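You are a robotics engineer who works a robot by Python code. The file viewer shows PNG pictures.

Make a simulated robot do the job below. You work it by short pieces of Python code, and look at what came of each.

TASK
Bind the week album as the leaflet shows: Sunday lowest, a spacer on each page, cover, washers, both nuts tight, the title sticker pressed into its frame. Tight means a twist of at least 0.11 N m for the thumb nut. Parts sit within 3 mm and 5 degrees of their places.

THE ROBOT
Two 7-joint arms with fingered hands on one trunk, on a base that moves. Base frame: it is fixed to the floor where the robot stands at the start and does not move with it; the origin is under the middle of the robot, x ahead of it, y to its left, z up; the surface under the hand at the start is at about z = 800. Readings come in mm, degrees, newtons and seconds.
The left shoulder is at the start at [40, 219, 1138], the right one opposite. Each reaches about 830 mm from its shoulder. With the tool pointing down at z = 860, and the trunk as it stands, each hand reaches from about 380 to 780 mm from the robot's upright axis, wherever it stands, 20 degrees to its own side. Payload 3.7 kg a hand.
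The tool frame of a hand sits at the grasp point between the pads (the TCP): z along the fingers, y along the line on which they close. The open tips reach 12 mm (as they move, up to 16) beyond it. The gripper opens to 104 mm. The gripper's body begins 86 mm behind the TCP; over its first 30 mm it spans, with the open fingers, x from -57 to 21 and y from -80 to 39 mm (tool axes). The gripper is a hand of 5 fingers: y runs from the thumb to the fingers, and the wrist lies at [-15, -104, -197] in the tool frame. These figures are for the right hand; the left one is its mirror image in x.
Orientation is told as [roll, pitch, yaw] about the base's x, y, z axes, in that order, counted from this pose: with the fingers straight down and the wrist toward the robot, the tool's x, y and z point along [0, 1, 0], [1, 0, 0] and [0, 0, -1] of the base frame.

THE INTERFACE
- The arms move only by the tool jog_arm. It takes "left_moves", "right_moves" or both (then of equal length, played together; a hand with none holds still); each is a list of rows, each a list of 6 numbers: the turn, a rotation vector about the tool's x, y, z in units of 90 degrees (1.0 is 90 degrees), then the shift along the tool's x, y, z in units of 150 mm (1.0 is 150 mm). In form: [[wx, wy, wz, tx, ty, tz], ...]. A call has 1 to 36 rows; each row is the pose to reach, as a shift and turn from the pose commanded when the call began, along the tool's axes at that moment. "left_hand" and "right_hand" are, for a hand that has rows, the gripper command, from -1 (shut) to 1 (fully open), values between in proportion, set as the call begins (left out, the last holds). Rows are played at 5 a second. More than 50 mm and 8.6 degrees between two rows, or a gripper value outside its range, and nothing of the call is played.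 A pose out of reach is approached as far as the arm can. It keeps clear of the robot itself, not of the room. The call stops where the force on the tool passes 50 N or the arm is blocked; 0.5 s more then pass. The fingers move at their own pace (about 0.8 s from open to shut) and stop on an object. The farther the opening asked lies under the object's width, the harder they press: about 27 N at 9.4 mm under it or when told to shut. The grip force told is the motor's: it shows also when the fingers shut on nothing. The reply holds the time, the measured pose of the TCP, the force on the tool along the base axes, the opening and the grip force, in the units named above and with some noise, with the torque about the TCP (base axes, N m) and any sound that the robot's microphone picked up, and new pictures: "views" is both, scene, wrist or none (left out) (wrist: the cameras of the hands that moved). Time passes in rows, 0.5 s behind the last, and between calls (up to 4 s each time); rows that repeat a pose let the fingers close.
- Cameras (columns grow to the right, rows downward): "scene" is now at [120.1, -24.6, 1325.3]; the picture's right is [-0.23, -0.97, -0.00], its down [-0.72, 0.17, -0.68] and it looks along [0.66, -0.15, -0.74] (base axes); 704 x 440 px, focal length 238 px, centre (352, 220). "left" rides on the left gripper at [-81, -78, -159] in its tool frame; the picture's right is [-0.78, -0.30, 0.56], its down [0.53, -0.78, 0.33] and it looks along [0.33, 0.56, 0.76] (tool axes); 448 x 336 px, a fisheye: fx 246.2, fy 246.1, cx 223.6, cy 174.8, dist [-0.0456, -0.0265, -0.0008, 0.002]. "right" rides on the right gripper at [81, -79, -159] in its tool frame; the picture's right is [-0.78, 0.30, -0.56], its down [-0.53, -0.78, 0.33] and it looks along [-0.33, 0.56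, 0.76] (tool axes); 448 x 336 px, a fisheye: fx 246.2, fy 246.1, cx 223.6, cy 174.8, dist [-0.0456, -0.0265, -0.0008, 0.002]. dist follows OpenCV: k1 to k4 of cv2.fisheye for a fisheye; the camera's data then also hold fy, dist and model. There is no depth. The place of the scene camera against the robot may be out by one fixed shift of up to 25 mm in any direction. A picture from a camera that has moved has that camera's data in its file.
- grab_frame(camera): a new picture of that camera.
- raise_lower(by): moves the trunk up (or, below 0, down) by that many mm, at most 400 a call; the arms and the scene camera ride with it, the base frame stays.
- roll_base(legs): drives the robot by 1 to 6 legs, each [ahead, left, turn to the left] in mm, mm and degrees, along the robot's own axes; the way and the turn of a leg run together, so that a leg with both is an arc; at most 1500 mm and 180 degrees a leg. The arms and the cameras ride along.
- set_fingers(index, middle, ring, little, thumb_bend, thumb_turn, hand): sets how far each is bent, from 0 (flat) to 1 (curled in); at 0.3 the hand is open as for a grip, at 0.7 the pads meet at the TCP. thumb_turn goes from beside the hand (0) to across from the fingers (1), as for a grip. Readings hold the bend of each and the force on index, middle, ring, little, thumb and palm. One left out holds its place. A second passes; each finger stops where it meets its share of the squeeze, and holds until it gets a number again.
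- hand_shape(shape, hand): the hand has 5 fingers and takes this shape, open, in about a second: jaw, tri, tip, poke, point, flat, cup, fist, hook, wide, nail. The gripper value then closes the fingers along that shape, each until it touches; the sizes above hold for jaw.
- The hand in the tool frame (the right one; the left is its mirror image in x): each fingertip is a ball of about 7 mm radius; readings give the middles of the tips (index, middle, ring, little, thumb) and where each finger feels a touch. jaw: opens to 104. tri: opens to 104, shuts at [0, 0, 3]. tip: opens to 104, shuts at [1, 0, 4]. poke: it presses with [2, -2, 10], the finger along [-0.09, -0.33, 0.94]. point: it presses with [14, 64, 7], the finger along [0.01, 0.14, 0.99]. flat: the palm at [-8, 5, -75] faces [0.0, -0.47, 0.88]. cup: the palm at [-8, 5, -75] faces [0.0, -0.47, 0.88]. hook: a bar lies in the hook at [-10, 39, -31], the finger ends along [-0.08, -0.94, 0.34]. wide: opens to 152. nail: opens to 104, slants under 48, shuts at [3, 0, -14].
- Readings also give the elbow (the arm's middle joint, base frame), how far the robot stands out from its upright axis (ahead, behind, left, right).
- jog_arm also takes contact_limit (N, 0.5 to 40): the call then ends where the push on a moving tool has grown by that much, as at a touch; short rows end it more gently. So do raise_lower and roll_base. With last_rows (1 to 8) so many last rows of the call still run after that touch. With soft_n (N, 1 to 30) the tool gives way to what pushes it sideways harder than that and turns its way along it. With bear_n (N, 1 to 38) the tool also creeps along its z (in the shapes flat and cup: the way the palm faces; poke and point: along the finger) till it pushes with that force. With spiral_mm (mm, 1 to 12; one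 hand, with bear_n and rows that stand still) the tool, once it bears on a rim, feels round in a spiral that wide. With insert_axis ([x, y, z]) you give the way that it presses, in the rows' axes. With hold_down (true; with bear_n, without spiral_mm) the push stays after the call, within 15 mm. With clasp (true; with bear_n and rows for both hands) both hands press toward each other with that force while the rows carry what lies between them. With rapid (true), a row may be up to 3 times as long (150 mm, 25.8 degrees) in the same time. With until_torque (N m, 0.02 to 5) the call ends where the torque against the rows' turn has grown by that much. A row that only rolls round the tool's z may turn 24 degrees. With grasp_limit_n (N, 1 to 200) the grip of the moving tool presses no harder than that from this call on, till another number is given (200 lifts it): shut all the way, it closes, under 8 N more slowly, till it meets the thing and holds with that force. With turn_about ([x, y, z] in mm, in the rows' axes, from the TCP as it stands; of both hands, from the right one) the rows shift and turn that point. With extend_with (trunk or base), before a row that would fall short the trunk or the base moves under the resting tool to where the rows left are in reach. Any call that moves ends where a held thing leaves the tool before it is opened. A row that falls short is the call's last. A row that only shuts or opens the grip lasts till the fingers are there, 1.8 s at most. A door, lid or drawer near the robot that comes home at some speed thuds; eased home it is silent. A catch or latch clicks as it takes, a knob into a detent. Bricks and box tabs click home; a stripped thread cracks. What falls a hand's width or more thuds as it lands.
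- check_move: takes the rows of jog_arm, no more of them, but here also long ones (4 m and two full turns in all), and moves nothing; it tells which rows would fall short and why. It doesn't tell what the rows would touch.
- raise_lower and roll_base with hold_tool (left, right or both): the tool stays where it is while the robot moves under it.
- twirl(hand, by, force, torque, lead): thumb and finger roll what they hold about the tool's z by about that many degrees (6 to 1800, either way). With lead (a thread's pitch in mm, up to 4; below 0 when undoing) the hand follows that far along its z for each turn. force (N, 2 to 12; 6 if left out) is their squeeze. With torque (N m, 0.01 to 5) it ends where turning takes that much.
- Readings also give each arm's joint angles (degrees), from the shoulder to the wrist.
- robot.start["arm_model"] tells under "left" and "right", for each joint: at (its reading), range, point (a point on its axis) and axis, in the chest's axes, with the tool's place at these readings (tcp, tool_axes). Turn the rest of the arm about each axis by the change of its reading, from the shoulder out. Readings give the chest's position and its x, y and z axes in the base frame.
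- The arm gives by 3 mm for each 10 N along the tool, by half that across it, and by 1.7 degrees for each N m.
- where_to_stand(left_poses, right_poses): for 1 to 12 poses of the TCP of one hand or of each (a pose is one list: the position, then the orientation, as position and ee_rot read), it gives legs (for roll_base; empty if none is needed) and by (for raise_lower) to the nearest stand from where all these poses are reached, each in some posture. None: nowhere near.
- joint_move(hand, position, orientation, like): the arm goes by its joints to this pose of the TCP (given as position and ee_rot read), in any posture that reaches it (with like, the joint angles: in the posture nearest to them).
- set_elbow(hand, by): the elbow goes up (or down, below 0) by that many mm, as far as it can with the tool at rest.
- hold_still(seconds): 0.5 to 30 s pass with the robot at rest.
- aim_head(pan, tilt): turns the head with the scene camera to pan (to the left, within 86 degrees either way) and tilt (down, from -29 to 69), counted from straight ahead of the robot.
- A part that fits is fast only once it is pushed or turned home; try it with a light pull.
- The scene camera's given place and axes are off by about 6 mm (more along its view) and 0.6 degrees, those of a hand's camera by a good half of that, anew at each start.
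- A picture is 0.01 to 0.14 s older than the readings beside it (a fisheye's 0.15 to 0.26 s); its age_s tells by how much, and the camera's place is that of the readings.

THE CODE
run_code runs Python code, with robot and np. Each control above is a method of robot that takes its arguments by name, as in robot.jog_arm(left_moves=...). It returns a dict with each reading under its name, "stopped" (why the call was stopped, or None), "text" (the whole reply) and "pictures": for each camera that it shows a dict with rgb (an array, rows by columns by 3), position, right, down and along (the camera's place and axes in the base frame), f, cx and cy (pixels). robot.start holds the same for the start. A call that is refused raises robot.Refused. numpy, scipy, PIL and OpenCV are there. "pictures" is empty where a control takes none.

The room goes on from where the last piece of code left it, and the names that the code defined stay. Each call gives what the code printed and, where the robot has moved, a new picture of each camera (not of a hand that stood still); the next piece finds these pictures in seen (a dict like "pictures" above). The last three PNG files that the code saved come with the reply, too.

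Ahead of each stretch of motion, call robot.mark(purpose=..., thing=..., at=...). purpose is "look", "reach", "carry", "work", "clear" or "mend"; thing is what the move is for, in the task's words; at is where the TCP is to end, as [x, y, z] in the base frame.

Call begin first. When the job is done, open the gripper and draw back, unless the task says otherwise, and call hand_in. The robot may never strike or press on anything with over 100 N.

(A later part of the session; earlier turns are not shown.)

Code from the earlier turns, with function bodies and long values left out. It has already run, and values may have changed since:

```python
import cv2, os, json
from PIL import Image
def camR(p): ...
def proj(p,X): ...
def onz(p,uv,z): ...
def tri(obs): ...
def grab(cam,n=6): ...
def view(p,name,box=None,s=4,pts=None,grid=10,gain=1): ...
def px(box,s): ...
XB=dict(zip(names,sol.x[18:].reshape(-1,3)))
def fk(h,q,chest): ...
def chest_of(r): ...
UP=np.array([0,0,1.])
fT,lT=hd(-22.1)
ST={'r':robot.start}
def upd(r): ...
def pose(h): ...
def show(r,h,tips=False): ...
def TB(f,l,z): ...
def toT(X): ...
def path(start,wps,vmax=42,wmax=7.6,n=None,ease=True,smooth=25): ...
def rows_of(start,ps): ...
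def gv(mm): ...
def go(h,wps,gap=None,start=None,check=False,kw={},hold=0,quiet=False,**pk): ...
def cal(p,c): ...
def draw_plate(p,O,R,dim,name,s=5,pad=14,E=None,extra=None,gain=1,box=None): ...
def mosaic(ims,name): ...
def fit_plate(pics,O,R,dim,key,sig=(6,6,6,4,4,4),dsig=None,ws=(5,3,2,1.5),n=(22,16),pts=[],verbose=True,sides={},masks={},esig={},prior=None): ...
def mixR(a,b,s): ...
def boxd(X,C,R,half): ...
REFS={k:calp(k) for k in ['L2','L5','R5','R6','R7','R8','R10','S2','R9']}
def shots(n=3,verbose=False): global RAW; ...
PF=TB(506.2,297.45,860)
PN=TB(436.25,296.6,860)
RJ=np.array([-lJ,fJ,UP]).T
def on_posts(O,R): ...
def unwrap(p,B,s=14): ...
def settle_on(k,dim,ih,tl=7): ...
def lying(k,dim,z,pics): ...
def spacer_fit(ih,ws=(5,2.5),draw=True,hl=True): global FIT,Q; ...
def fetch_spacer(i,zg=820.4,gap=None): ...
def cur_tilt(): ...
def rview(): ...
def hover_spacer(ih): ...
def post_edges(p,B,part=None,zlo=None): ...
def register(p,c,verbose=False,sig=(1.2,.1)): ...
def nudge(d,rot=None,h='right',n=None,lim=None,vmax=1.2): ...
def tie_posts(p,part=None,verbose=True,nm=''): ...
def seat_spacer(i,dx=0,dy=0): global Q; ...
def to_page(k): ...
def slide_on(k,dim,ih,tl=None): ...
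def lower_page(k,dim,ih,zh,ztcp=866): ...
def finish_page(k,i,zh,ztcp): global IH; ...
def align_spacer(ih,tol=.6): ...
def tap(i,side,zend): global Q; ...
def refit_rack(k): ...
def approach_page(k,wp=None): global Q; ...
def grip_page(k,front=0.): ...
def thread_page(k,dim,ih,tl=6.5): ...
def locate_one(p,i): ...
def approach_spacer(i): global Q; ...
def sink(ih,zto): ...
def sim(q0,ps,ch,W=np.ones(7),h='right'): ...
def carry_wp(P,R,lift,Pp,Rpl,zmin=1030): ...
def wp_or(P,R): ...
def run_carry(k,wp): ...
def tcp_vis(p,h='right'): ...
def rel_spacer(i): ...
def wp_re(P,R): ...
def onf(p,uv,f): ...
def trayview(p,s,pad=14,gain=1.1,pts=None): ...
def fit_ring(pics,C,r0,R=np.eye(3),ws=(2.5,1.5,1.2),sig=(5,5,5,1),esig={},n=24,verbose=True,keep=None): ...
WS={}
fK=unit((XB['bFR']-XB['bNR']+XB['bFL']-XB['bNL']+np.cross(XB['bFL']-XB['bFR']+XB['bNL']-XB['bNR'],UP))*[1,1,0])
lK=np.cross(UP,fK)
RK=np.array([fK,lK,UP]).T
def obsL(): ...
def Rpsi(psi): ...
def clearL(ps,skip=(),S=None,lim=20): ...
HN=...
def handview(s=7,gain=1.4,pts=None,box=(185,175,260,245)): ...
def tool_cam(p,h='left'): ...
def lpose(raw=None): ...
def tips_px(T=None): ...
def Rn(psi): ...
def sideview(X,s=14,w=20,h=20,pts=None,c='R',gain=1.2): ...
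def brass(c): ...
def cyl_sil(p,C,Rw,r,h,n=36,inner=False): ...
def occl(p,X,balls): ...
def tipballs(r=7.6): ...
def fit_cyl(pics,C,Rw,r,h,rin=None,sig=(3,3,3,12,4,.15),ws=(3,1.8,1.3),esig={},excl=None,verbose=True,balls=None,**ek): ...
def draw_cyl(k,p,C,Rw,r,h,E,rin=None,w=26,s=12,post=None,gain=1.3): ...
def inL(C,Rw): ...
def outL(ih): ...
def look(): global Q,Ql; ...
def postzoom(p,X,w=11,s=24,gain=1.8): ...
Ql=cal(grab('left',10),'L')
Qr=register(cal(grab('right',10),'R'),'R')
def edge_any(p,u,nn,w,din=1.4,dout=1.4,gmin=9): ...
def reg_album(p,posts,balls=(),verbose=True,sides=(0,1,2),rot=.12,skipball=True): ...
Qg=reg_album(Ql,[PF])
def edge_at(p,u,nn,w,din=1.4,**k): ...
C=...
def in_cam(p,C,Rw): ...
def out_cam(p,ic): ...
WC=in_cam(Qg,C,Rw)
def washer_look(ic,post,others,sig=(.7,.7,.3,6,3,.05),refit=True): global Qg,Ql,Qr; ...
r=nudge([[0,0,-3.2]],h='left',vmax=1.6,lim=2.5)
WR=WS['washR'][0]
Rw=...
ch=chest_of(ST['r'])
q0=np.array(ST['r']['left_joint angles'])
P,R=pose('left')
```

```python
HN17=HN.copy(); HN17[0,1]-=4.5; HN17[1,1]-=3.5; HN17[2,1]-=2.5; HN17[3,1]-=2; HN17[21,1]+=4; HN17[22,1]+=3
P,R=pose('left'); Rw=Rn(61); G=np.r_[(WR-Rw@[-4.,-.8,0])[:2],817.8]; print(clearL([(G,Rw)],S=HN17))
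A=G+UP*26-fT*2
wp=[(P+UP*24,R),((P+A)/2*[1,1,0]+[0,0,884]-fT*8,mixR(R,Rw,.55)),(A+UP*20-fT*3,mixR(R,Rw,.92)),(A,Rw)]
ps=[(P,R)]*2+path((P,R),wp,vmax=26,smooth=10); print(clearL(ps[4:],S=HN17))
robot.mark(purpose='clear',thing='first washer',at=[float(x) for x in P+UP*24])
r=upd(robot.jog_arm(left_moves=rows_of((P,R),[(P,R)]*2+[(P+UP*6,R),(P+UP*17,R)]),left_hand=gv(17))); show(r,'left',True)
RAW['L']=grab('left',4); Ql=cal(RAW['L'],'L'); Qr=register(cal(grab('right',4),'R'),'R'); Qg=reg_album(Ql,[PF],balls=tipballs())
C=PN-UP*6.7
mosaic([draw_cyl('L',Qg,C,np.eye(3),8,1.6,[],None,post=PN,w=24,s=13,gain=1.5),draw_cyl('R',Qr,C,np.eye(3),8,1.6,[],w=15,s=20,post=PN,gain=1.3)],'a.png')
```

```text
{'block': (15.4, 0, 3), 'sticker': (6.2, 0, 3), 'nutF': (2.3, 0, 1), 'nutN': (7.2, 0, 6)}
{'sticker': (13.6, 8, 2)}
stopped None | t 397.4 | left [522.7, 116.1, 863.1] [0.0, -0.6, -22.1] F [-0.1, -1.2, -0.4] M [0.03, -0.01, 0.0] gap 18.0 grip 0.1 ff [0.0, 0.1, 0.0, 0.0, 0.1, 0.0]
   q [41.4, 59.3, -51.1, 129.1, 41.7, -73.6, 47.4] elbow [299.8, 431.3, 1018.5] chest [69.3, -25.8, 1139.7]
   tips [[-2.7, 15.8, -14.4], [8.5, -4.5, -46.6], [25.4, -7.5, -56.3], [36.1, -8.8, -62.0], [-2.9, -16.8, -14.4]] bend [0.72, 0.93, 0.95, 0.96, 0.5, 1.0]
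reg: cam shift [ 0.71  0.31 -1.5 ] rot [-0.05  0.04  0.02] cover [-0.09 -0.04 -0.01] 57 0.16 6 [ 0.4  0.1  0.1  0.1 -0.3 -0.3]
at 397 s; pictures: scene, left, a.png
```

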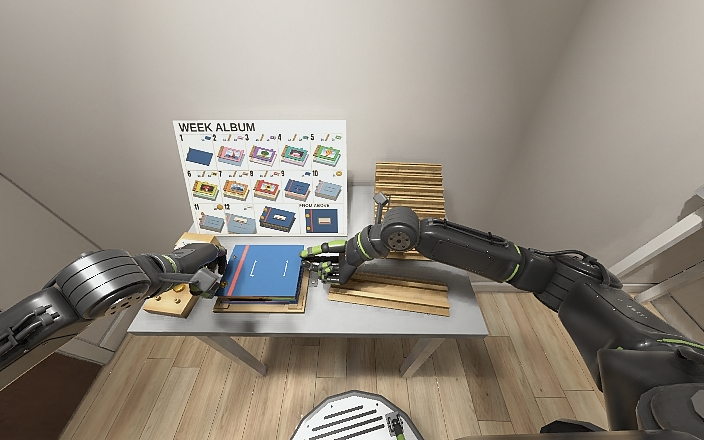

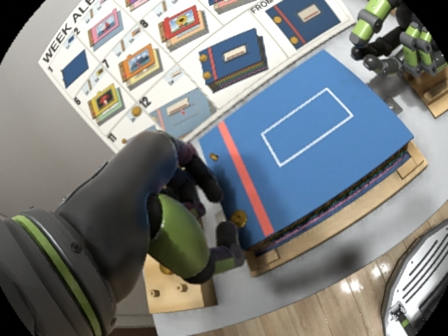

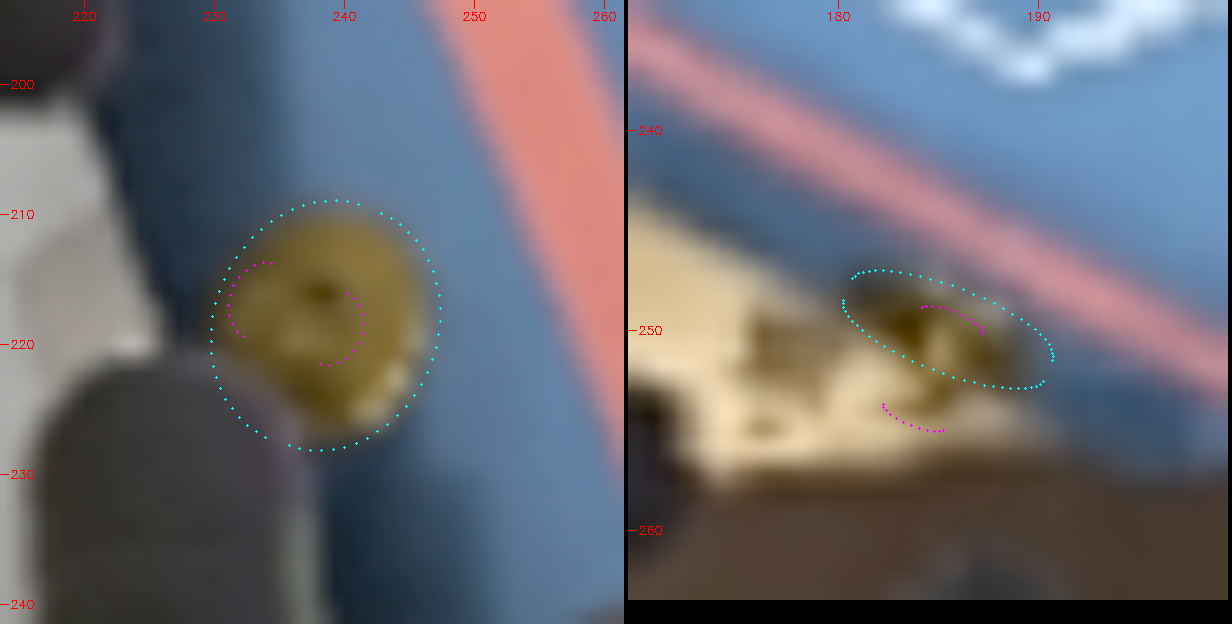

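```python
P,R=pose('left')
wp=[(P+UP*10+lT*8,mixR(R,Rw,.08)),((P+A)/2*[1,1,0]+[0,0,882]-fT*8,mixR(R,Rw,.6)),(A+UP*20-fT*3,mixR(R,Rw,.95)),(A,Rw)]
print(clearL(path((P,R),wp,vmax=26,smooth=10),S=HN17))
robot.mark(purpose='reach',thing='second washer',at=[float(x) for x in G])
r=go('left',wp,vmax=26,smooth=10); print(r['left_fingertips'])
Q=shots(3,verbose=True); Ql=cal(RAW['L'],'L'); Pv,Rv=lpose(); HW=HN17[:,:3]@Rv.T+Pv
u=proj(Q['R'],Pv)[0]; b=view(Q['R'],None,(u[0]-45,u[1]-30,u[0]+35,u[1]+45),9,grid=0,gain=1.6,pts=proj(Q['R'],HW[:6]))
mosaic([handview(6,box=(160,130,280,250),pts=np.r_[tips_px(),proj(Ql,[WR]),proj(Ql,HW[1:4])]),b],'a.png')
```

```text
{'PN': (17.8, 0, 21), 'sticker': (13.6, 10, 2)}
stopped None | t 400.1 | left [575.7, 181.7, 844.9] [0.1, -1.0, 39.1] F [-0.4, 0.1, 0.1] M [0.0, 0.01, -0.01] gap 18.0 grip 0.0 ff [0.0, 0.1, 0.0, 0.1, 0.1, 0.0]
   q [43.3, 44.7, -50.8, 115.2, 22.5, -109.3, 90.6] elbow [338.1, 370.2, 974.4] chest [69.8, -23.9, 1140.2]
[[-2.7, 15.8, -14.4], [8.5, -4.5, -46.6], [25.4, -7.5, -56.3], [36.1, -8.8, -62.0], [-2.9, -16.8, -14.4]]
reg R 22 [('JC3', [2.8, 2.3])] [ 0.42 -0.8   0.    0.06  0.05  0.04] 0.05
reg L none
reg S 91 [] [ 0.15  0.11  0.13  0.   -0.02 -0.01] 0.04
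at 400 s; pictures: scene, left, a.png
```

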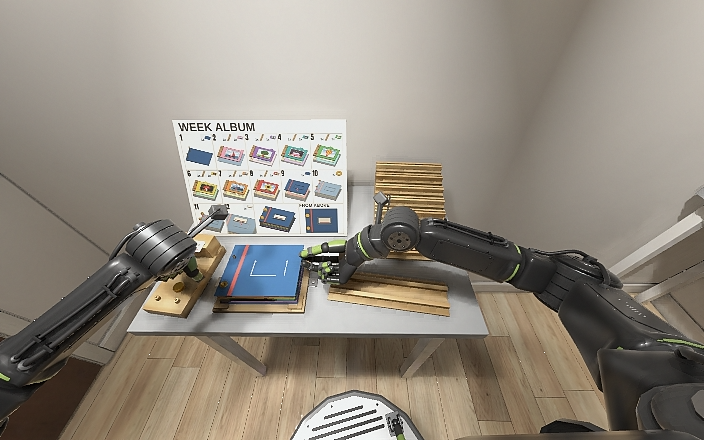

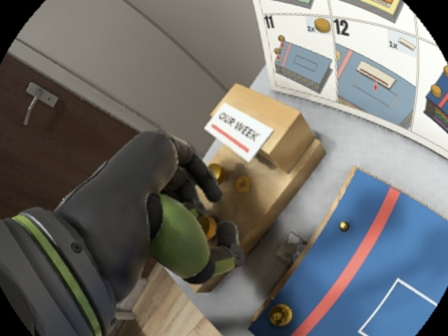

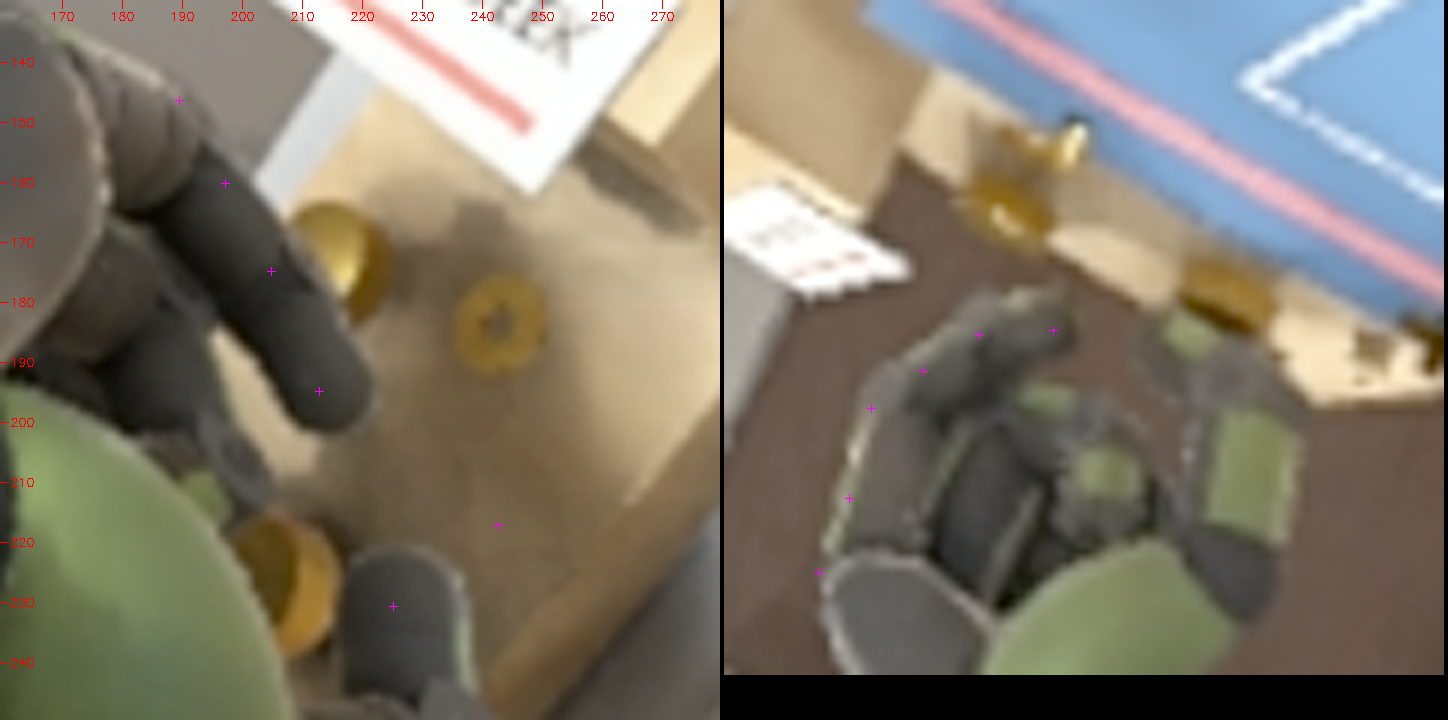

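```python
print(toT(WR), toT(np.reshape(onz(Ql,(242.5,183.5),825.),-1)), toT(Pv), toT(G))
pts=[XB[k] for k in ('nutF','nutN','washR','sNR','sFR','sNL','sFL','bNR','bFR')]+[PF+UP*2,PN+UP*2]
a=view(Ql,None,(180,80,380,336),4,grid=20,gain=1.2,pts=proj(Ql,pts))
u=proj(Q['S'],XB['washR'])[0]; b=view(Q['S'],None,(140,225,230,325),8,grid=0,gain=1.3,pts=proj(Q['S'],pts+[XB['pegL'],XB['pegR']]))
mosaic([a,b],'a.png')
```

```text
[470.77 383.57 824.95] [495.44 403.68 825.  ] [465.35 384.17 845.19] [467.66 386.21 817.8 ]
at 400 s; pictures: a.png
```

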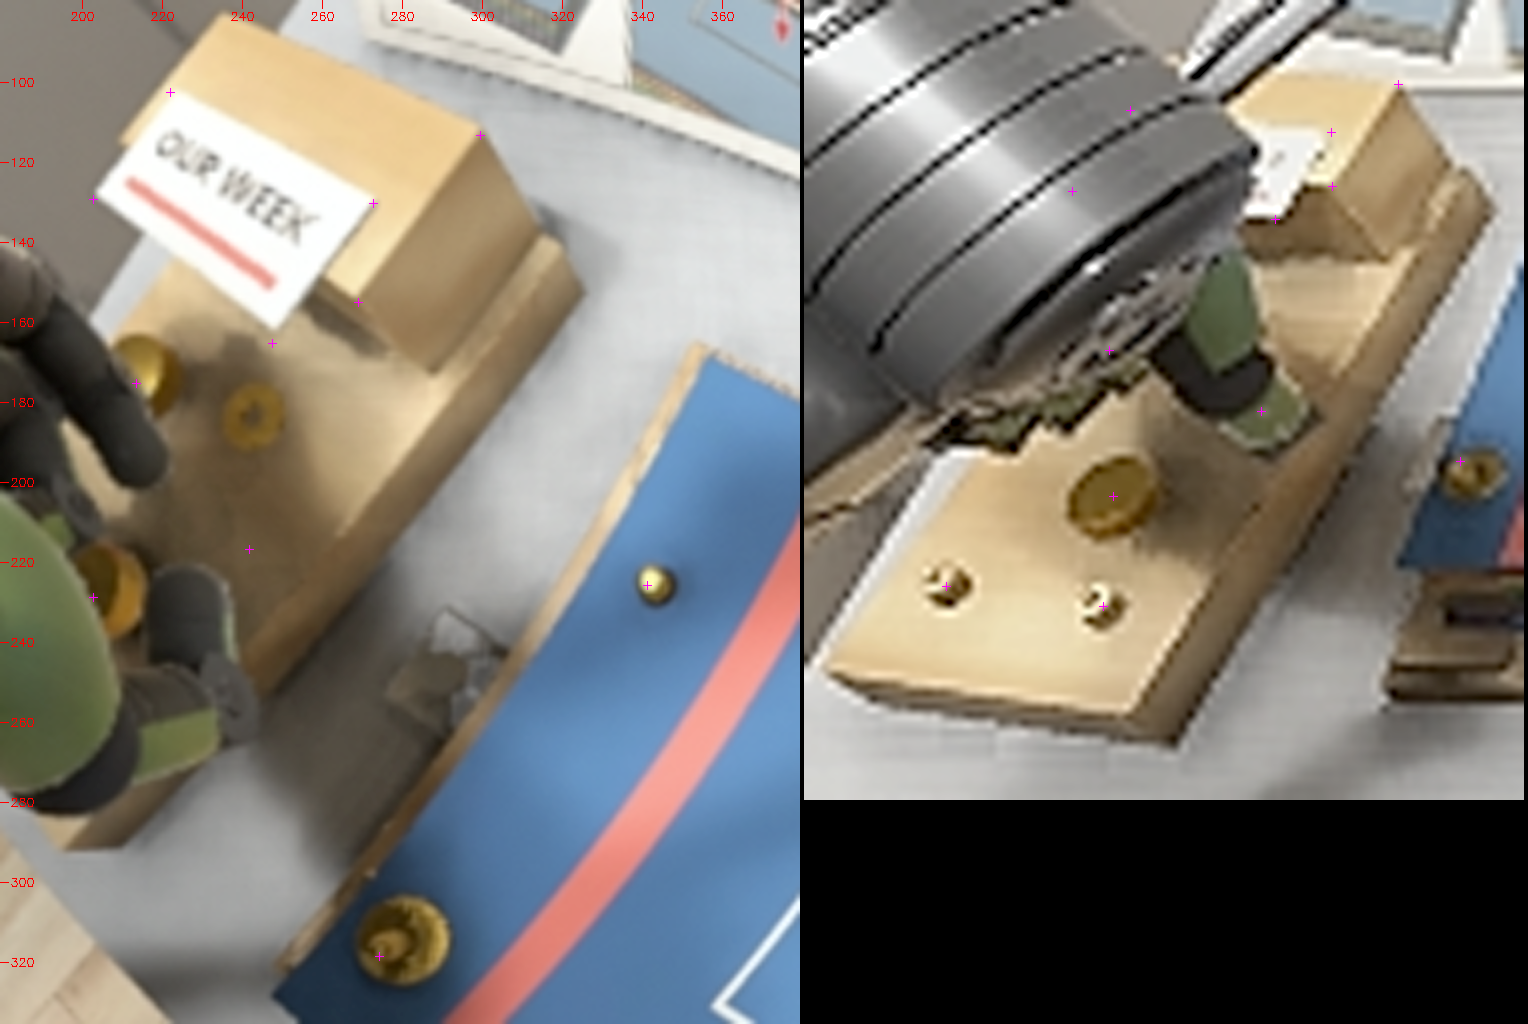

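```python
W2=np.reshape(onz(Ql,(242.5,183.5),825.),-1); W2,_=fit_ring(dict(L=Ql),W2,7.7,sig=(2,2,.01,.3))
NRc=TB(382.55,378.9,824)
def on_tray(X,m=0): d=RK.T@(X-NRc); return m<d[1]<90-m and d[0]>m
def nail_clear(W,psi,S=HN17):
    Rw=Rn(psi); G=np.r_[(W-Rw@[-4.,-.8,0])[:2],817.8]
    if not(on_tray(G+Rw@[-3,-17,0],1) and on_tray(G+Rw@[-3,16,0],1)): return -9
    b=clearL([(G,Rw)],S=S,lim=15); X=S[:,:3]@Rw.T+G
    pg=min((np.hypot(np.maximum(np.linalg.norm((X-XB[k])[:,:2],axis=1)-4,0),np.maximum(X[:,2]-832,0))-S[:,3]).min() for k in ('pegL','pegR'))
    return min([v[0] for v in b.values()]+[pg,15])
_ob=obsL(); obsL0=obsL; obsL=lambda:_ob
print('here',[(p,round(nail_clear(W2,p),1)) for p in range(-135,80,15)])
for f in (445,452,459,466,473):
    print(f,[ (l,)+max((round(nail_clear(TB(f,l,825),p),1),p) for p in range(-40,76,8)) for l in (378,384,390,396,402)])
obsL=obsL0
```

```text
ring [495.8  403.18 825.  ] r 8.32 {'L': (10, 0.36)}
here [(-135, -15.3), (-120, -18.7), (-105, -18.7), (-90, -18.7), (-75, -19.4), (-60, -21.3), (-45, -25.1), (-30, -25.1), (-15, -24.8), (0, -22.5), (15, -20.8), (30, -16.3), (45, -15.1), (60, -7.5), (75, -0.4)]
445 [(378, 3.2, 0), (384, 1.5, 0), (390, 1.4, 32), (396, 0.1, 24), (402, -2.1, 48)]
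452 [(378, 4.3, 0), (384, 2.7, 8), (390, 1.4, 56), (396, 0.7, 56), (402, 0.3, 64)]
459 [(378, 4.8, -8), (384, 2.3, 40), (390, 2.0, 32), (396, 0.4, 72), (402, -0.2, 72)]
466 [(378, -1.8, 24), (384, 3.4, 56), (390, 0.7, 48), (396, -0.7, 40), (402, -1.4, 32)]
473 [(378, -3.9, 32), (384, 1.6, 56), (390, -0.9, 48), (396, -1.7, 48), (402, -1.8, 40)]
at 400 s; pictures: none, as the robot has not moved
```

```python
P,R=pose('left')
for psi in (68,72,76,80,84,88):
    Rw=Rn(psi); G=np.r_[(W2-Rw@[-4.,-.8,0])[:2],817.8]
    X=HN17[:,:3]@Rw.T+G; d=np.linalg.norm((X-XB['nutF'])[:,:2],axis=1)-11
    print(psi,clearL([(G,Rw)],S=HN17,lim=12),'horiz to nut tip/DIP',d[:2].round(1),'PIP',toT(X[3]).round(),robot.check_move(left_moves=rows_of((P,R),[(G+UP*25,Rw),(G,Rw)]))['text'][:150].replace('\n',' '))
# index joints from the two hand cameras
ul=px((160,130),6); u=proj(Q['R'],Pv)[0]; ur=px((int(u[0]-45),int(u[1]-30)),9)
for nm,a,b in [('tip',(325,385),(1040,322)),('DIP',(243,280),(948,368)),('PIP',(150,165),(890,440))]:
    X,e=tri([(Ql,ul(*a)),(Q['R'],ur(b[0]-724,b[1]))]); print(nm,Rv.T@(X-Pv),e)
u=proj(Q['R'],Pv)[0]; b=view(cal(grab('right',6),'R'),'a.png',(u[0]-45,u[1]-20,u[0]+35,u[1]+50),14,grid=10,gain=2.0)
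```

```text
68 {'block': (-1.8, 0, 3), 'sticker': (-1.4, 0, 3), 'nutF': (1.7, 0, 0)} horiz to nut tip/DIP [ 8.7 10.9] PIP [521. 443. 861.] every row is in reach left fingertips at the last pose, as now bent (base frame): [[621.0, 200.0, 832.0], [598.0, 193.0, 865.0], [585.0, 202.0, 874.0]
72 {'block': (1.3, 0, 3), 'sticker': (-1.0, 0, 3), 'nutF': (0.8, 0, 0)} horiz to nut tip/DIP [7.8 8.7] PIP [518. 445. 861.] every row is in reach left fingertips at the last pose, as now bent (base frame): [[620.0, 200.0, 832.0], [598.0, 193.0, 865.0], [584.0, 200.0, 874.0]
76 {'block': (4.4, 0, 3), 'sticker': (-0.1, 0, 3), 'nutF': (-0.0, 0, 0)} horiz to nut tip/DIP [7.  6.5] PIP [515. 446. 861.] every row is in reach left fingertips at the last pose, as now bent (base frame): [[619.0, 201.0, 832.0], [598.0, 192.0, 865.0], [583.0, 199.0, 874.0]
80 {'block': (7.6, 0, 3), 'sticker': (1.6, 0, 3), 'nutF': (-1.6, 0, 1)} horiz to nut tip/DIP [6.2 4.3] PIP [512. 447. 861.] every row is in reach left fingertips at the last pose, as now bent (base frame): [[618.0, 202.0, 832.0], [597.0, 191.0, 865.0], [582.0, 197.0, 874.0]
84 {'block': (10.8, 0, 3), 'sticker': (3.9, 0, 3), 'nutF': (-2.8, 0, 1)} horiz to nut tip/DIP [5.6 2.1] PIP [509. 448. 861.] every row is in reach left fingertips at the last pose, as now bent (base frame): [[617.0, 202.0, 832.0], [597.0, 190.0, 865.0], [581.0, 195.0, 874.0]
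88 {'sticker': (5.3, 0, 4), 'nutF': (-3.2, 0, 1)} horiz to nut tip/DIP [ 5.1 -0.1] PIP [505. 449. 861.] every row is in reach left fingertips at the last pose, as now bent (base frame): [[616.0, 203.0, 832.0], [597.0, 189.0, 865.0], [581.0, 193.0, 874.0]
tip [ -3.99  16.84 -13.82] [array([ 0.3, -0.7]), array([0.3, 0.1])]
DIP [ -7.78  28.65 -29.65] [array([ 1.4, -3.9]), array([1.7, 0.7])]
PIP [ -9.71  36.   -48.24] [array([ 0.8, -2.5]), array([1. , 0.3])]
at 400 s; pictures: scene, a.png
```

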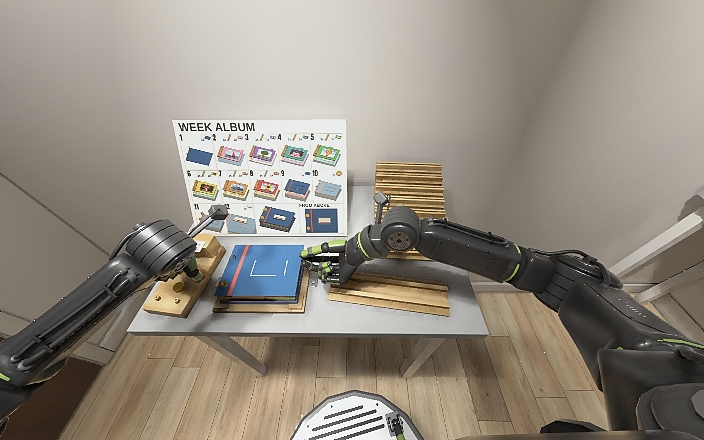

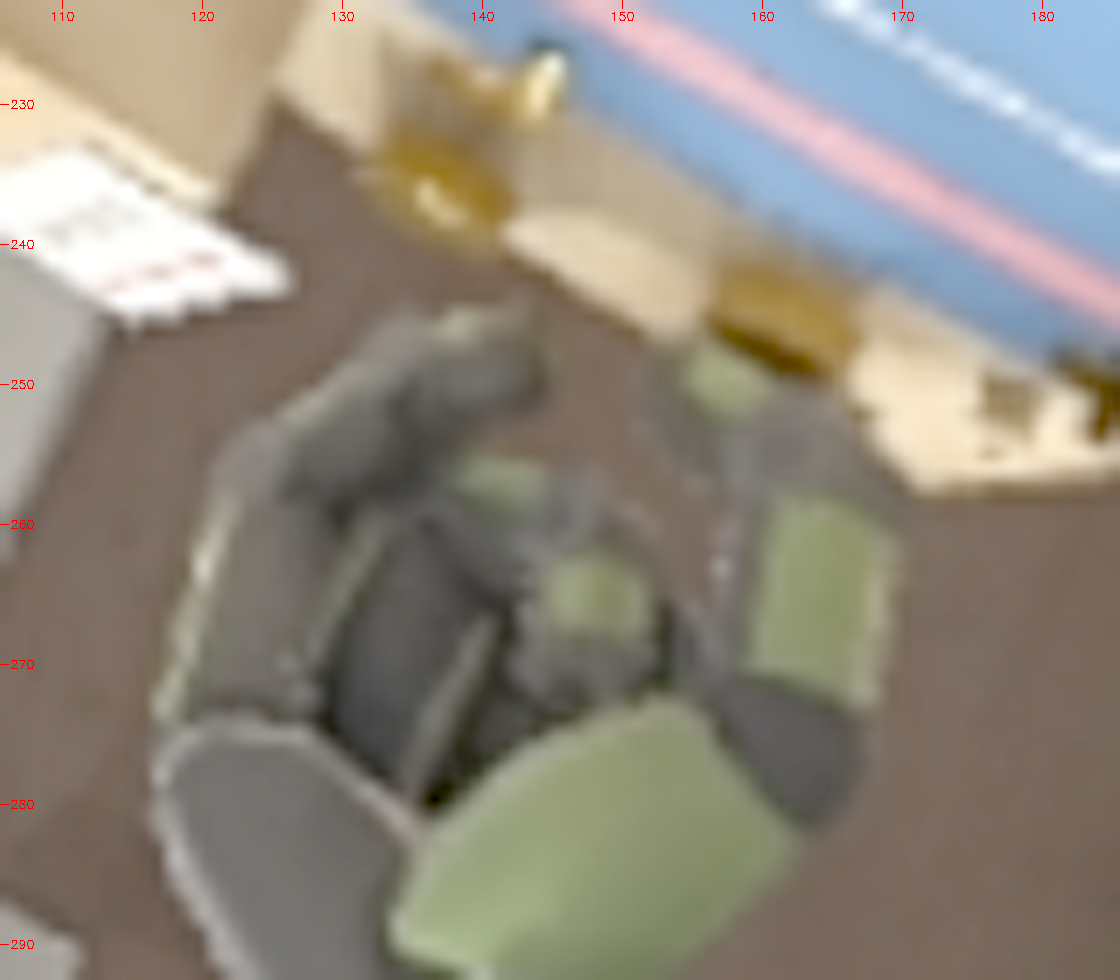

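```python
IDX=np.array([[-2.7,15.8,-14.4],[-4.5,32,-20.3],[-8.7,49.6,-38.5],[-18.9,31.8,-82.4]])
Ql=cal(grab('left',8),'L'); Qr=register(cal(grab('right',6),'R'),'R'); HW=IDX@Rv.T+Pv
def caps(p,im_box,s,HW,r=7,gain=1.8):
    im=view(p,None,im_box,s,grid=10,gain=gain); f=lambda q:(int(round((q[0]-int(im_box[0])+.5)*s-.5)),int(round((q[1]-int(im_box[1])+.5)*s-.5)))
    for X in HW: cv2.circle(im,f(proj(p,X)[0]),int(r*p['f']/np.linalg.norm(X-p['position'])*s),(255,0,255),1)
    return im
u=proj(Qr,Pv)[0]
mosaic([caps(Ql,(160,115,262,215),8,HW),caps(Qr,(u[0]-42,u[1]-8,u[0]+15,u[1]+45),11,HW)],'a.png')
for k in ('nutF','nutN'): print(k,toT(XB[k]))
Cs=np.mean([XB[k] for k in ('sFR','sNR','sNL','sFL')],0)
Os,Rs_,ds,E=fit_plate(dict(L=Ql,R=Qr,S=REFS['S2']),Cs,np.array([-lK,fK,UP]).T,[-32,32,-15.5,15.5,1.5],'wh',sig=(2,2,1.5,.3,.3,2),dsig=(.8,.8,.8,.8,.5),ws=(3,2,1.5),n=(14,8),esig=dict(S=1.)); print(toT(Os),ds,np.degrees(np.arctan2(Rs_[:,1]@lT,Rs_[:,1]@fT)))
print('NL corner',toT(Os+Rs_@[ds[0],ds[2],0]))
mosaic([draw_plate(Ql,Os,Rs_,ds,None,s=7,E=E['L']),draw_plate(Qr,Os,Rs_,ds,None,s=10,E=E['R'])],'b.png')
```

```text
nutF [486.73 433.47 832.05]
nutN [440.   408.29 831.98]
fit wh  L:14(-0.1),8(0.1),14(0.0),8(0.0) R:13(0.2),8(-0.2),14(-0.1),7(0.2) S:13(0.6),7(-0.3),5(-0.7),1(0.8)
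[529.11 405.93 870.77] [-31.52  31.56 -14.81  14.99   1.11] -6.885523476624651
NL corner [518.19 439.   870.71]
at 400 s; pictures: a.png, b.png
```

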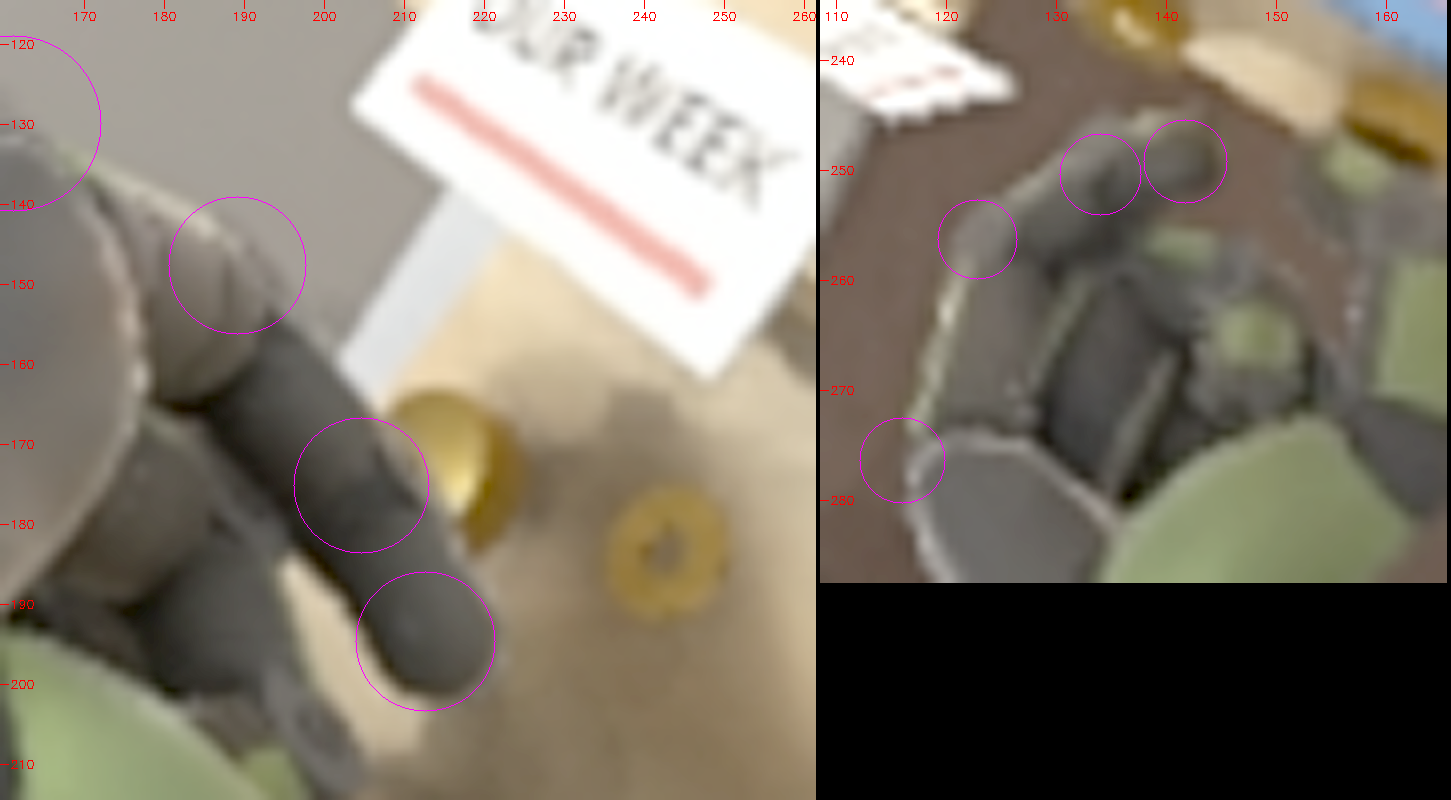

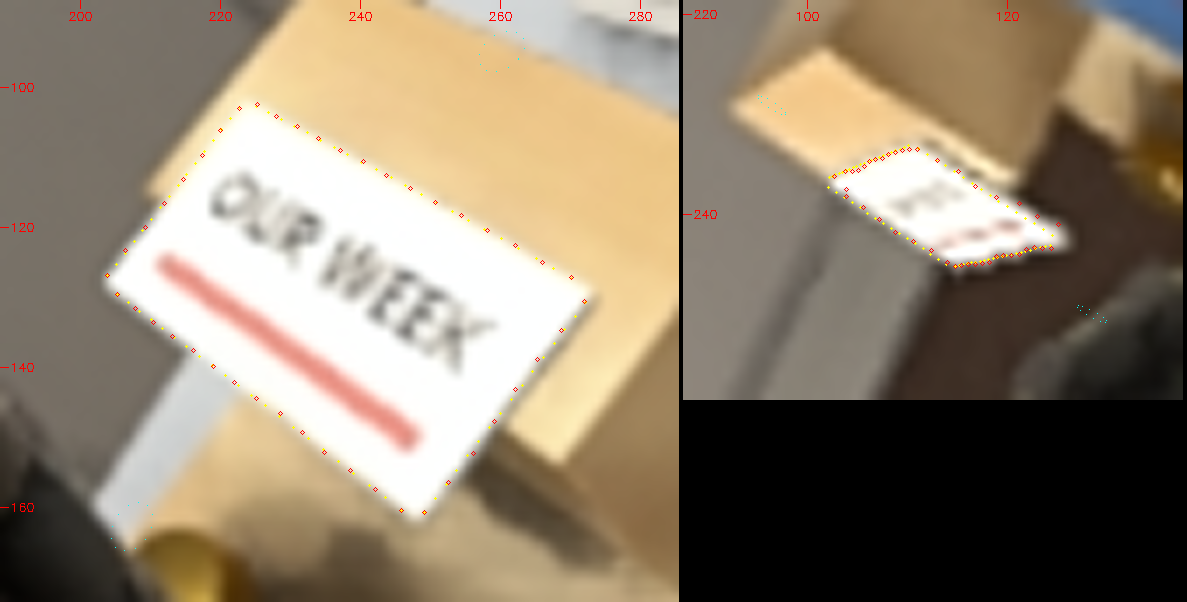

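```python
STK=(Os,Rs_,ds)
for nm,a,b in [('tip',(213.5,193.5),(141.5,248.5)),('DIP',(203.5,176),(133.5,249.8)),('PIP',(184.5,153),(124.5,257.3))]:
    X,e=tri([(Ql,np.array(a)),(Qr,np.array(b))]); print(nm,Rv.T@(X-Pv),e)
IDX=np.array([[-2.7,15.8,-14.4,6.6],[-4,32,-20.3,7.2],[-6.5,44,-40,8],[-13,28,-82,9]])
HI=np.vstack([IDX[i]+(IDX[i+1]-IDX[i])*t for i in range(3) for t in np.linspace(0,1,7)])
NF=XB['nutF']
for psi in (68,71,74,77,80,83):
    Rw=Rn(psi); G=np.r_[(W2-Rw@[-4.,-.8,0])[:2],817.8]; X=HI[:,:3]@Rw.T+G
    dn=np.hypot(np.linalg.norm((X-NF)[:,:2],axis=1)-11,np.maximum(X[:,2]-832.3,0))-HI[:,3]
    dsk=boxd(X,Os-UP*.8,Rs_,np.array([32,15.2,.8]))-HI[:,3]; b=clearL([(G,Rw)],S=np.r_[HI,HN17[6:]],lim=12,skip=('nutF','sticker')); b2=clearL([(G,Rw)],S=HN17[6:],lim=12)
    print(psi,'nut',dn.min().round(1),'sticker',dsk.min().round(1),b,b2)
```

```text
tip [ -2.94  17.   -13.23] [array([-0.1,  0.2]), array([-0.1, -0. ])]
DIP [ -3.25  33.83 -19.11] [array([ 0.4, -1.2]), array([0.5, 0.2])]
PIP [ -3.16  49.56 -37.86] [array([ 0.3, -1. ]), array([0.4, 0.1])]
68 nut 1.6 sticker -5.0 {'block': (4.5, 0, 15)} {'sticker': (10.1, 0, 3), 'nutF': (5.4, 0, 0)}
71 nut 0.5 sticker -3.2 {'block': (6.6, 0, 15)} {'sticker': (11.9, 0, 3), 'nutF': (5.6, 0, 1)}
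74 nut -0.5 sticker -1.3 {'block': (8.6, 0, 16)} {'nutF': (5.6, 0, 1)}
77 nut -1.5 sticker 0.6 {'block': (10.5, 0, 16)} {'nutF': (5.6, 0, 1)}
80 nut -2.5 sticker 2.6 {} {'nutF': (5.6, 0, 1)}
83 nut -3.2 sticker 4.6 {} {'nutF': (5.6, 0, 1)}
at 400 s; pictures: none, as the robot has not moved
```

```python
IDX=np.array([[-2.8,16.3,-14,6.6],[-3.5,33,-19.5,7.2],[-4.5,48,-38.5,8],[-12,29,-82,9]])
HI=np.vstack([IDX[i]+(IDX[i+1]-IDX[i])*t for i in range(3) for t in np.linspace(0,1,7)]); HN17=np.r_[HI,HN17[6:]]
for k,a in (('sNL',(0,2)),('sNR',(1,2)),('sFL',(0,3)),('sFR',(1,3))): XB[k]=Os+Rs_@[ds[a[0]],ds[a[1]],-.7]
P,R=pose('left'); Rw=Rn(73); G=np.r_[(W2-Rw@[-3.7,-.5,0])[:2],817.8]; A=G+UP*12-fT*1
wp=[(G+UP*27-fT*6,Rw),(A,Rw)]; print(clearL(path((P,R),wp,vmax=12,smooth=6),S=HN17))
robot.mark(purpose='reach',thing='second washer',at=[float(x) for x in G])
r=go('left',wp,vmax=12,smooth=6,kw=dict(contact_limit=3)); print(r.get('left_touch'))
RAW['L']=grab('left',5); Ql=cal(RAW['L'],'L'); Pv,Rv=lpose()
Cw,_=fit_ring(dict(L=Ql),W2,7.7,sig=(2,2,.01,.3),keep=lambda k,e:not occl(Ql,W2+e[0]*8,tipballs())); print('washer in tool',Rv.T@(Cw-Pv),'TCP',toT(Pv))
Image.fromarray(handview(7,box=(170,135,275,245),pts=np.r_[tips_px(),proj(Ql,[Cw,NF,XB['sNL']])])).save('a.png')
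```

```text
{'sticker': (2.3, 5, 15), 'block': (10.9, 5, 13), 'nutF': (7.2, 5, 0)}
stopped None | t 402.3 | left [608.5, 190.3, 830.5] [-0.4, -0.9, 50.8] F [0.3, 0.2, -0.3] M [0.04, 0.0, 0.0] gap 18.0 grip 0.1 ff [0.0, 0.0, 0.0, 0.0, 0.0, 0.1]
   q [44.8, 39.4, -49.9, 103.8, 19.5, -110.8, 95.2] elbow [354.0, 351.8, 966.0] chest [69.9, -23.9, 1140.2]
None
ring [495.13 400.33 825.  ] r 7.69 {'L': (8, 0.59)}
washer in tool [-6.03 -4.44  5.86] TCP [490.62 406.28 830.88]
at 402 s; pictures: scene, left, a.png
```

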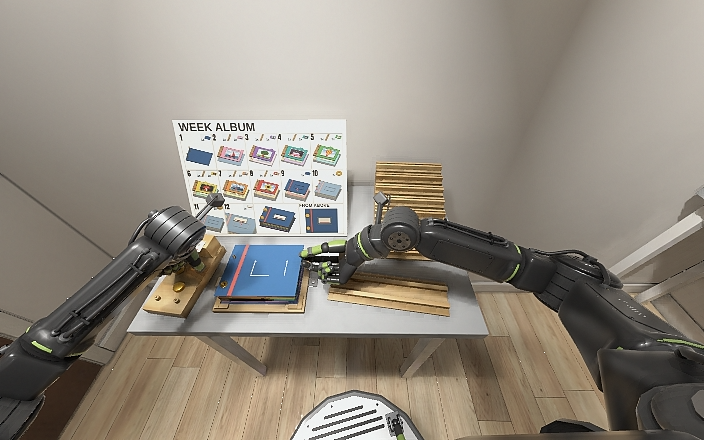

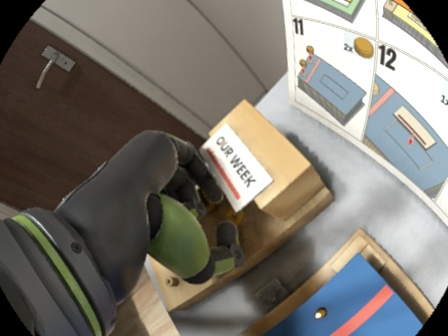

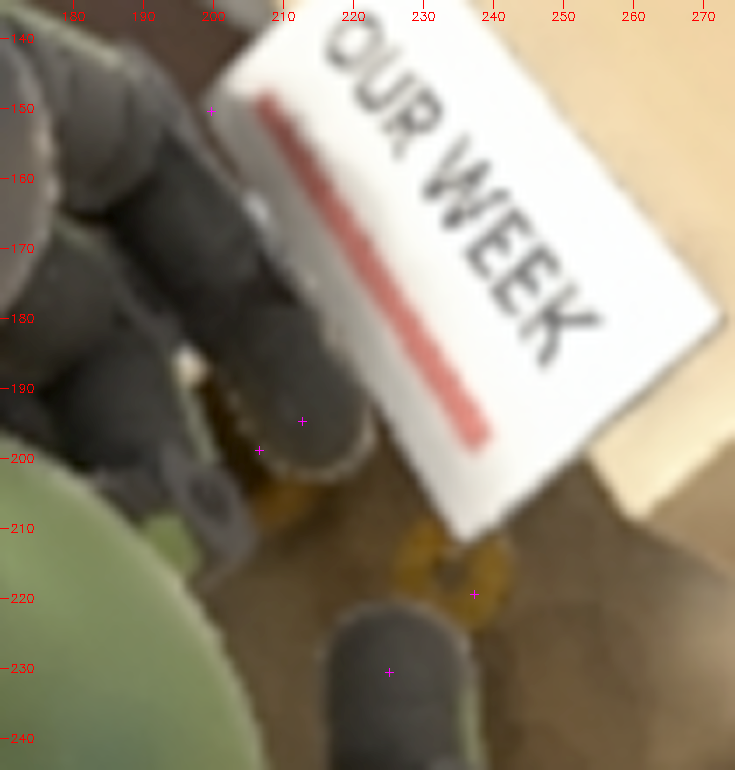

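```python
Cw=np.reshape(onz(Ql,(234.3,215.8),825.),-1); w=Rv.T@(Cw-Pv); print('washer in tool',w,toT(Cw))
d=Rv@np.r_[w[:2]-[-4.2,-.7],0]; print('shift',RJ.T@d)
P,R=pose('left'); dz=820.5-(Pv[2]+P[2])/2
r=go('left',[(P+d+UP*dz*.4,R),(P+d+UP*dz,R)],vmax=3.5,smooth=1,kw=dict(contact_limit=2.5)); print(r.get('left_touch'))
if not r['stopped'] and r.get('left_touch') is None:
    r=upd(robot.jog_arm(left_moves=[[0.]*6]*6,bear_n=3)); show(r,'left',True); print(r.get('left_touch'),r.get('left_mean force'))
RAW['L']=grab('left',5); Ql=cal(RAW['L'],'L'); Pv,Rv=lpose()
Image.fromarray(handview(7,box=(170,135,275,245),gain=1.8,pts=np.r_[tips_px(),proj(Ql,[Cw,NF,XB['sNL']])])).save('a.png')
```

```text
washer in tool [-4.58 -0.08  5.92] [495.05 404.92 825.  ]
shift [-0.47  0.55  0.01]
stopped None | t 403.6 | left [608.4, 191.7, 819.2] [-0.5, -0.9, 50.7] F [1.1, -0.2, 0.4] M [0.04, 0.0, 0.03] gap 18.3 grip 0.1 ff [0.4, 0.1, 0.0, 0.1, 0.0, 0.0]
   q [43.9, 39.3, -50.3, 102.8, 18.7, -109.3, 95.5] elbow [352.5, 345.8, 962.4] chest [70.0, -24.0, 1140.2]
None
stopped None | t 404.9 | left [608.3, 189.7, 819.0] [-0.6, -0.9, 50.7] F [-0.9, -0.8, 4.3] M [-0.07, -0.02, 0.02] gap 17.7 grip 0.0 ff [1.8, 0.0, 0.1, 0.1, 2.2, 0.0]
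   q [43.6, 39.2, -50.3, 102.7, 18.5, -109.0, 95.7] elbow [349.7, 343.3, 962.4] chest [69.0, -23.7, 1138.9]
   tips [[-2.7, 15.8, -14.4], [8.5, -4.5, -46.6], [25.4, -7.5, -56.3], [36.1, -8.8, -62.0], [-2.3, -16.0, -14.5]] bend [0.73, 0.93, 0.95, 0.96, 0.5, 1.0]
[[-6.3, 11.8, -7.1], None, None, None, [-1.7, -17.4, -7.4]] [-0.42, -0.18, 2.07]
at 405 s; pictures: scene, left, a.png
```

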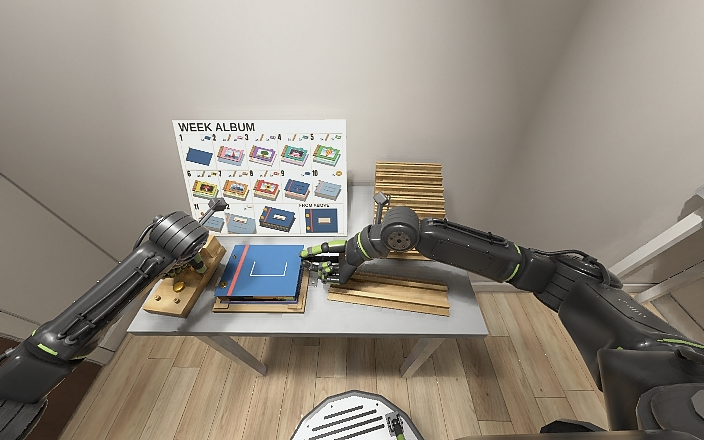

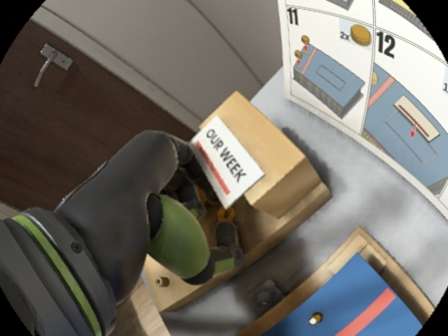

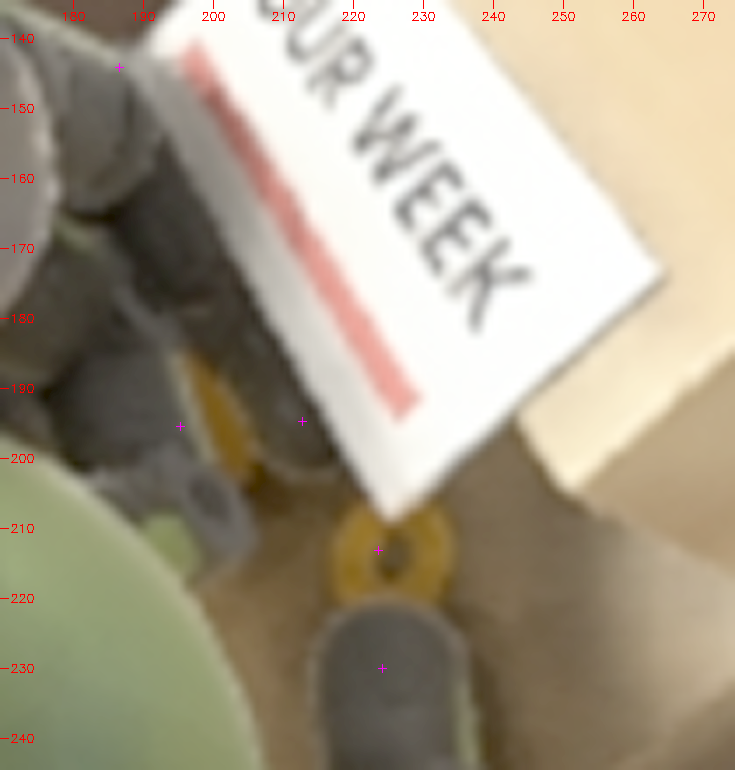

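```python
r=upd(robot.jog_arm(left_moves=[[0.]*6]*4,left_hand=-1,bear_n=3,grasp_limit_n=5)); show(r,'left',True); print(r.get('left_touch'),r.get('left_mean force'))
ff=r['left_finger forces']; t=np.array(r['left_fingertips'])
if min(ff[0],ff[4])>3.5 and 22<t[0,1]-t[4,1]<26:
    robot.mark(purpose='carry',thing='second washer',at=[float(x) for x in PF+UP*-5])
    P,R=pose('left'); r=upd(robot.jog_arm(left_moves=rows_of((P,R),[(P+UP*4,R),(P+UP*11-fK*1,R),(P+UP*17-fK*6,R),(P+UP*24-fK*11,R)]))); show(r,'left',True); print(r.get('left_touch'))
RAW['L']=grab('left',5); Ql=cal(RAW['L'],'L'); Pv,Rv=lpose()
Image.fromarray(handview(7,box=(170,135,275,245),gain=1.6,pts=tips_px())).save('a.png')
```

```text
stopped None | t 406.2 | left [608.4, 191.3, 820.2] [-0.5, -1.0, 50.7] F [1.4, 0.5, 3.6] M [0.0, -0.03, 0.02] gap 9.7 grip 5.0 ff [6.0, 0.1, 0.1, 0.0, 4.9, 0.0]
   q [43.7, 39.3, -50.3, 102.7, 18.5, -109.1, 95.6] elbow [352.0, 345.4, 965.2] chest [69.4, -23.5, 1138.9]
   tips [[-3.0, 11.5, -14.2], [9.9, -4.0, -53.9], [23.9, -6.9, -61.7], [36.7, -6.7, -66.5], [-2.8, -13.0, -14.8]] bend [0.74, 0.97, 0.99, 1.0, 0.5, 1.0]
[[-3.8, 8.2, -6.5], None, None, None, [-2.4, -9.3, -7.8]] [0.28, 0.48, 3.04]
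stopped None | t 407.4 | left [599.1, 195.3, 841.2] [-0.5, -1.0, 50.5] F [0.4, 0.6, -0.1] M [0.0, -0.01, -0.02] gap 8.5 grip 3.0 ff [2.5, 0.1, 0.0, 0.0, 2.6, 0.1]
   q [44.3, 40.7, -48.5, 106.8, 20.2, -112.7, 94.9] elbow [347.5, 353.9, 967.8] chest [69.5, -23.3, 1138.9]
   tips [[-3.7, 11.6, -13.4], [8.7, -2.7, -54.0], [25.0, -6.9, -62.0], [36.7, -6.7, -66.5], [-2.8, -13.0, -14.8]] bend [0.74, 0.98, 0.99, 1.0, 0.5, 1.0]
[[-2.1, 6.6, -8.1], None, None, None, [-2.2, -8.4, -7.7]]
at 407 s; pictures: scene, left, a.png
```

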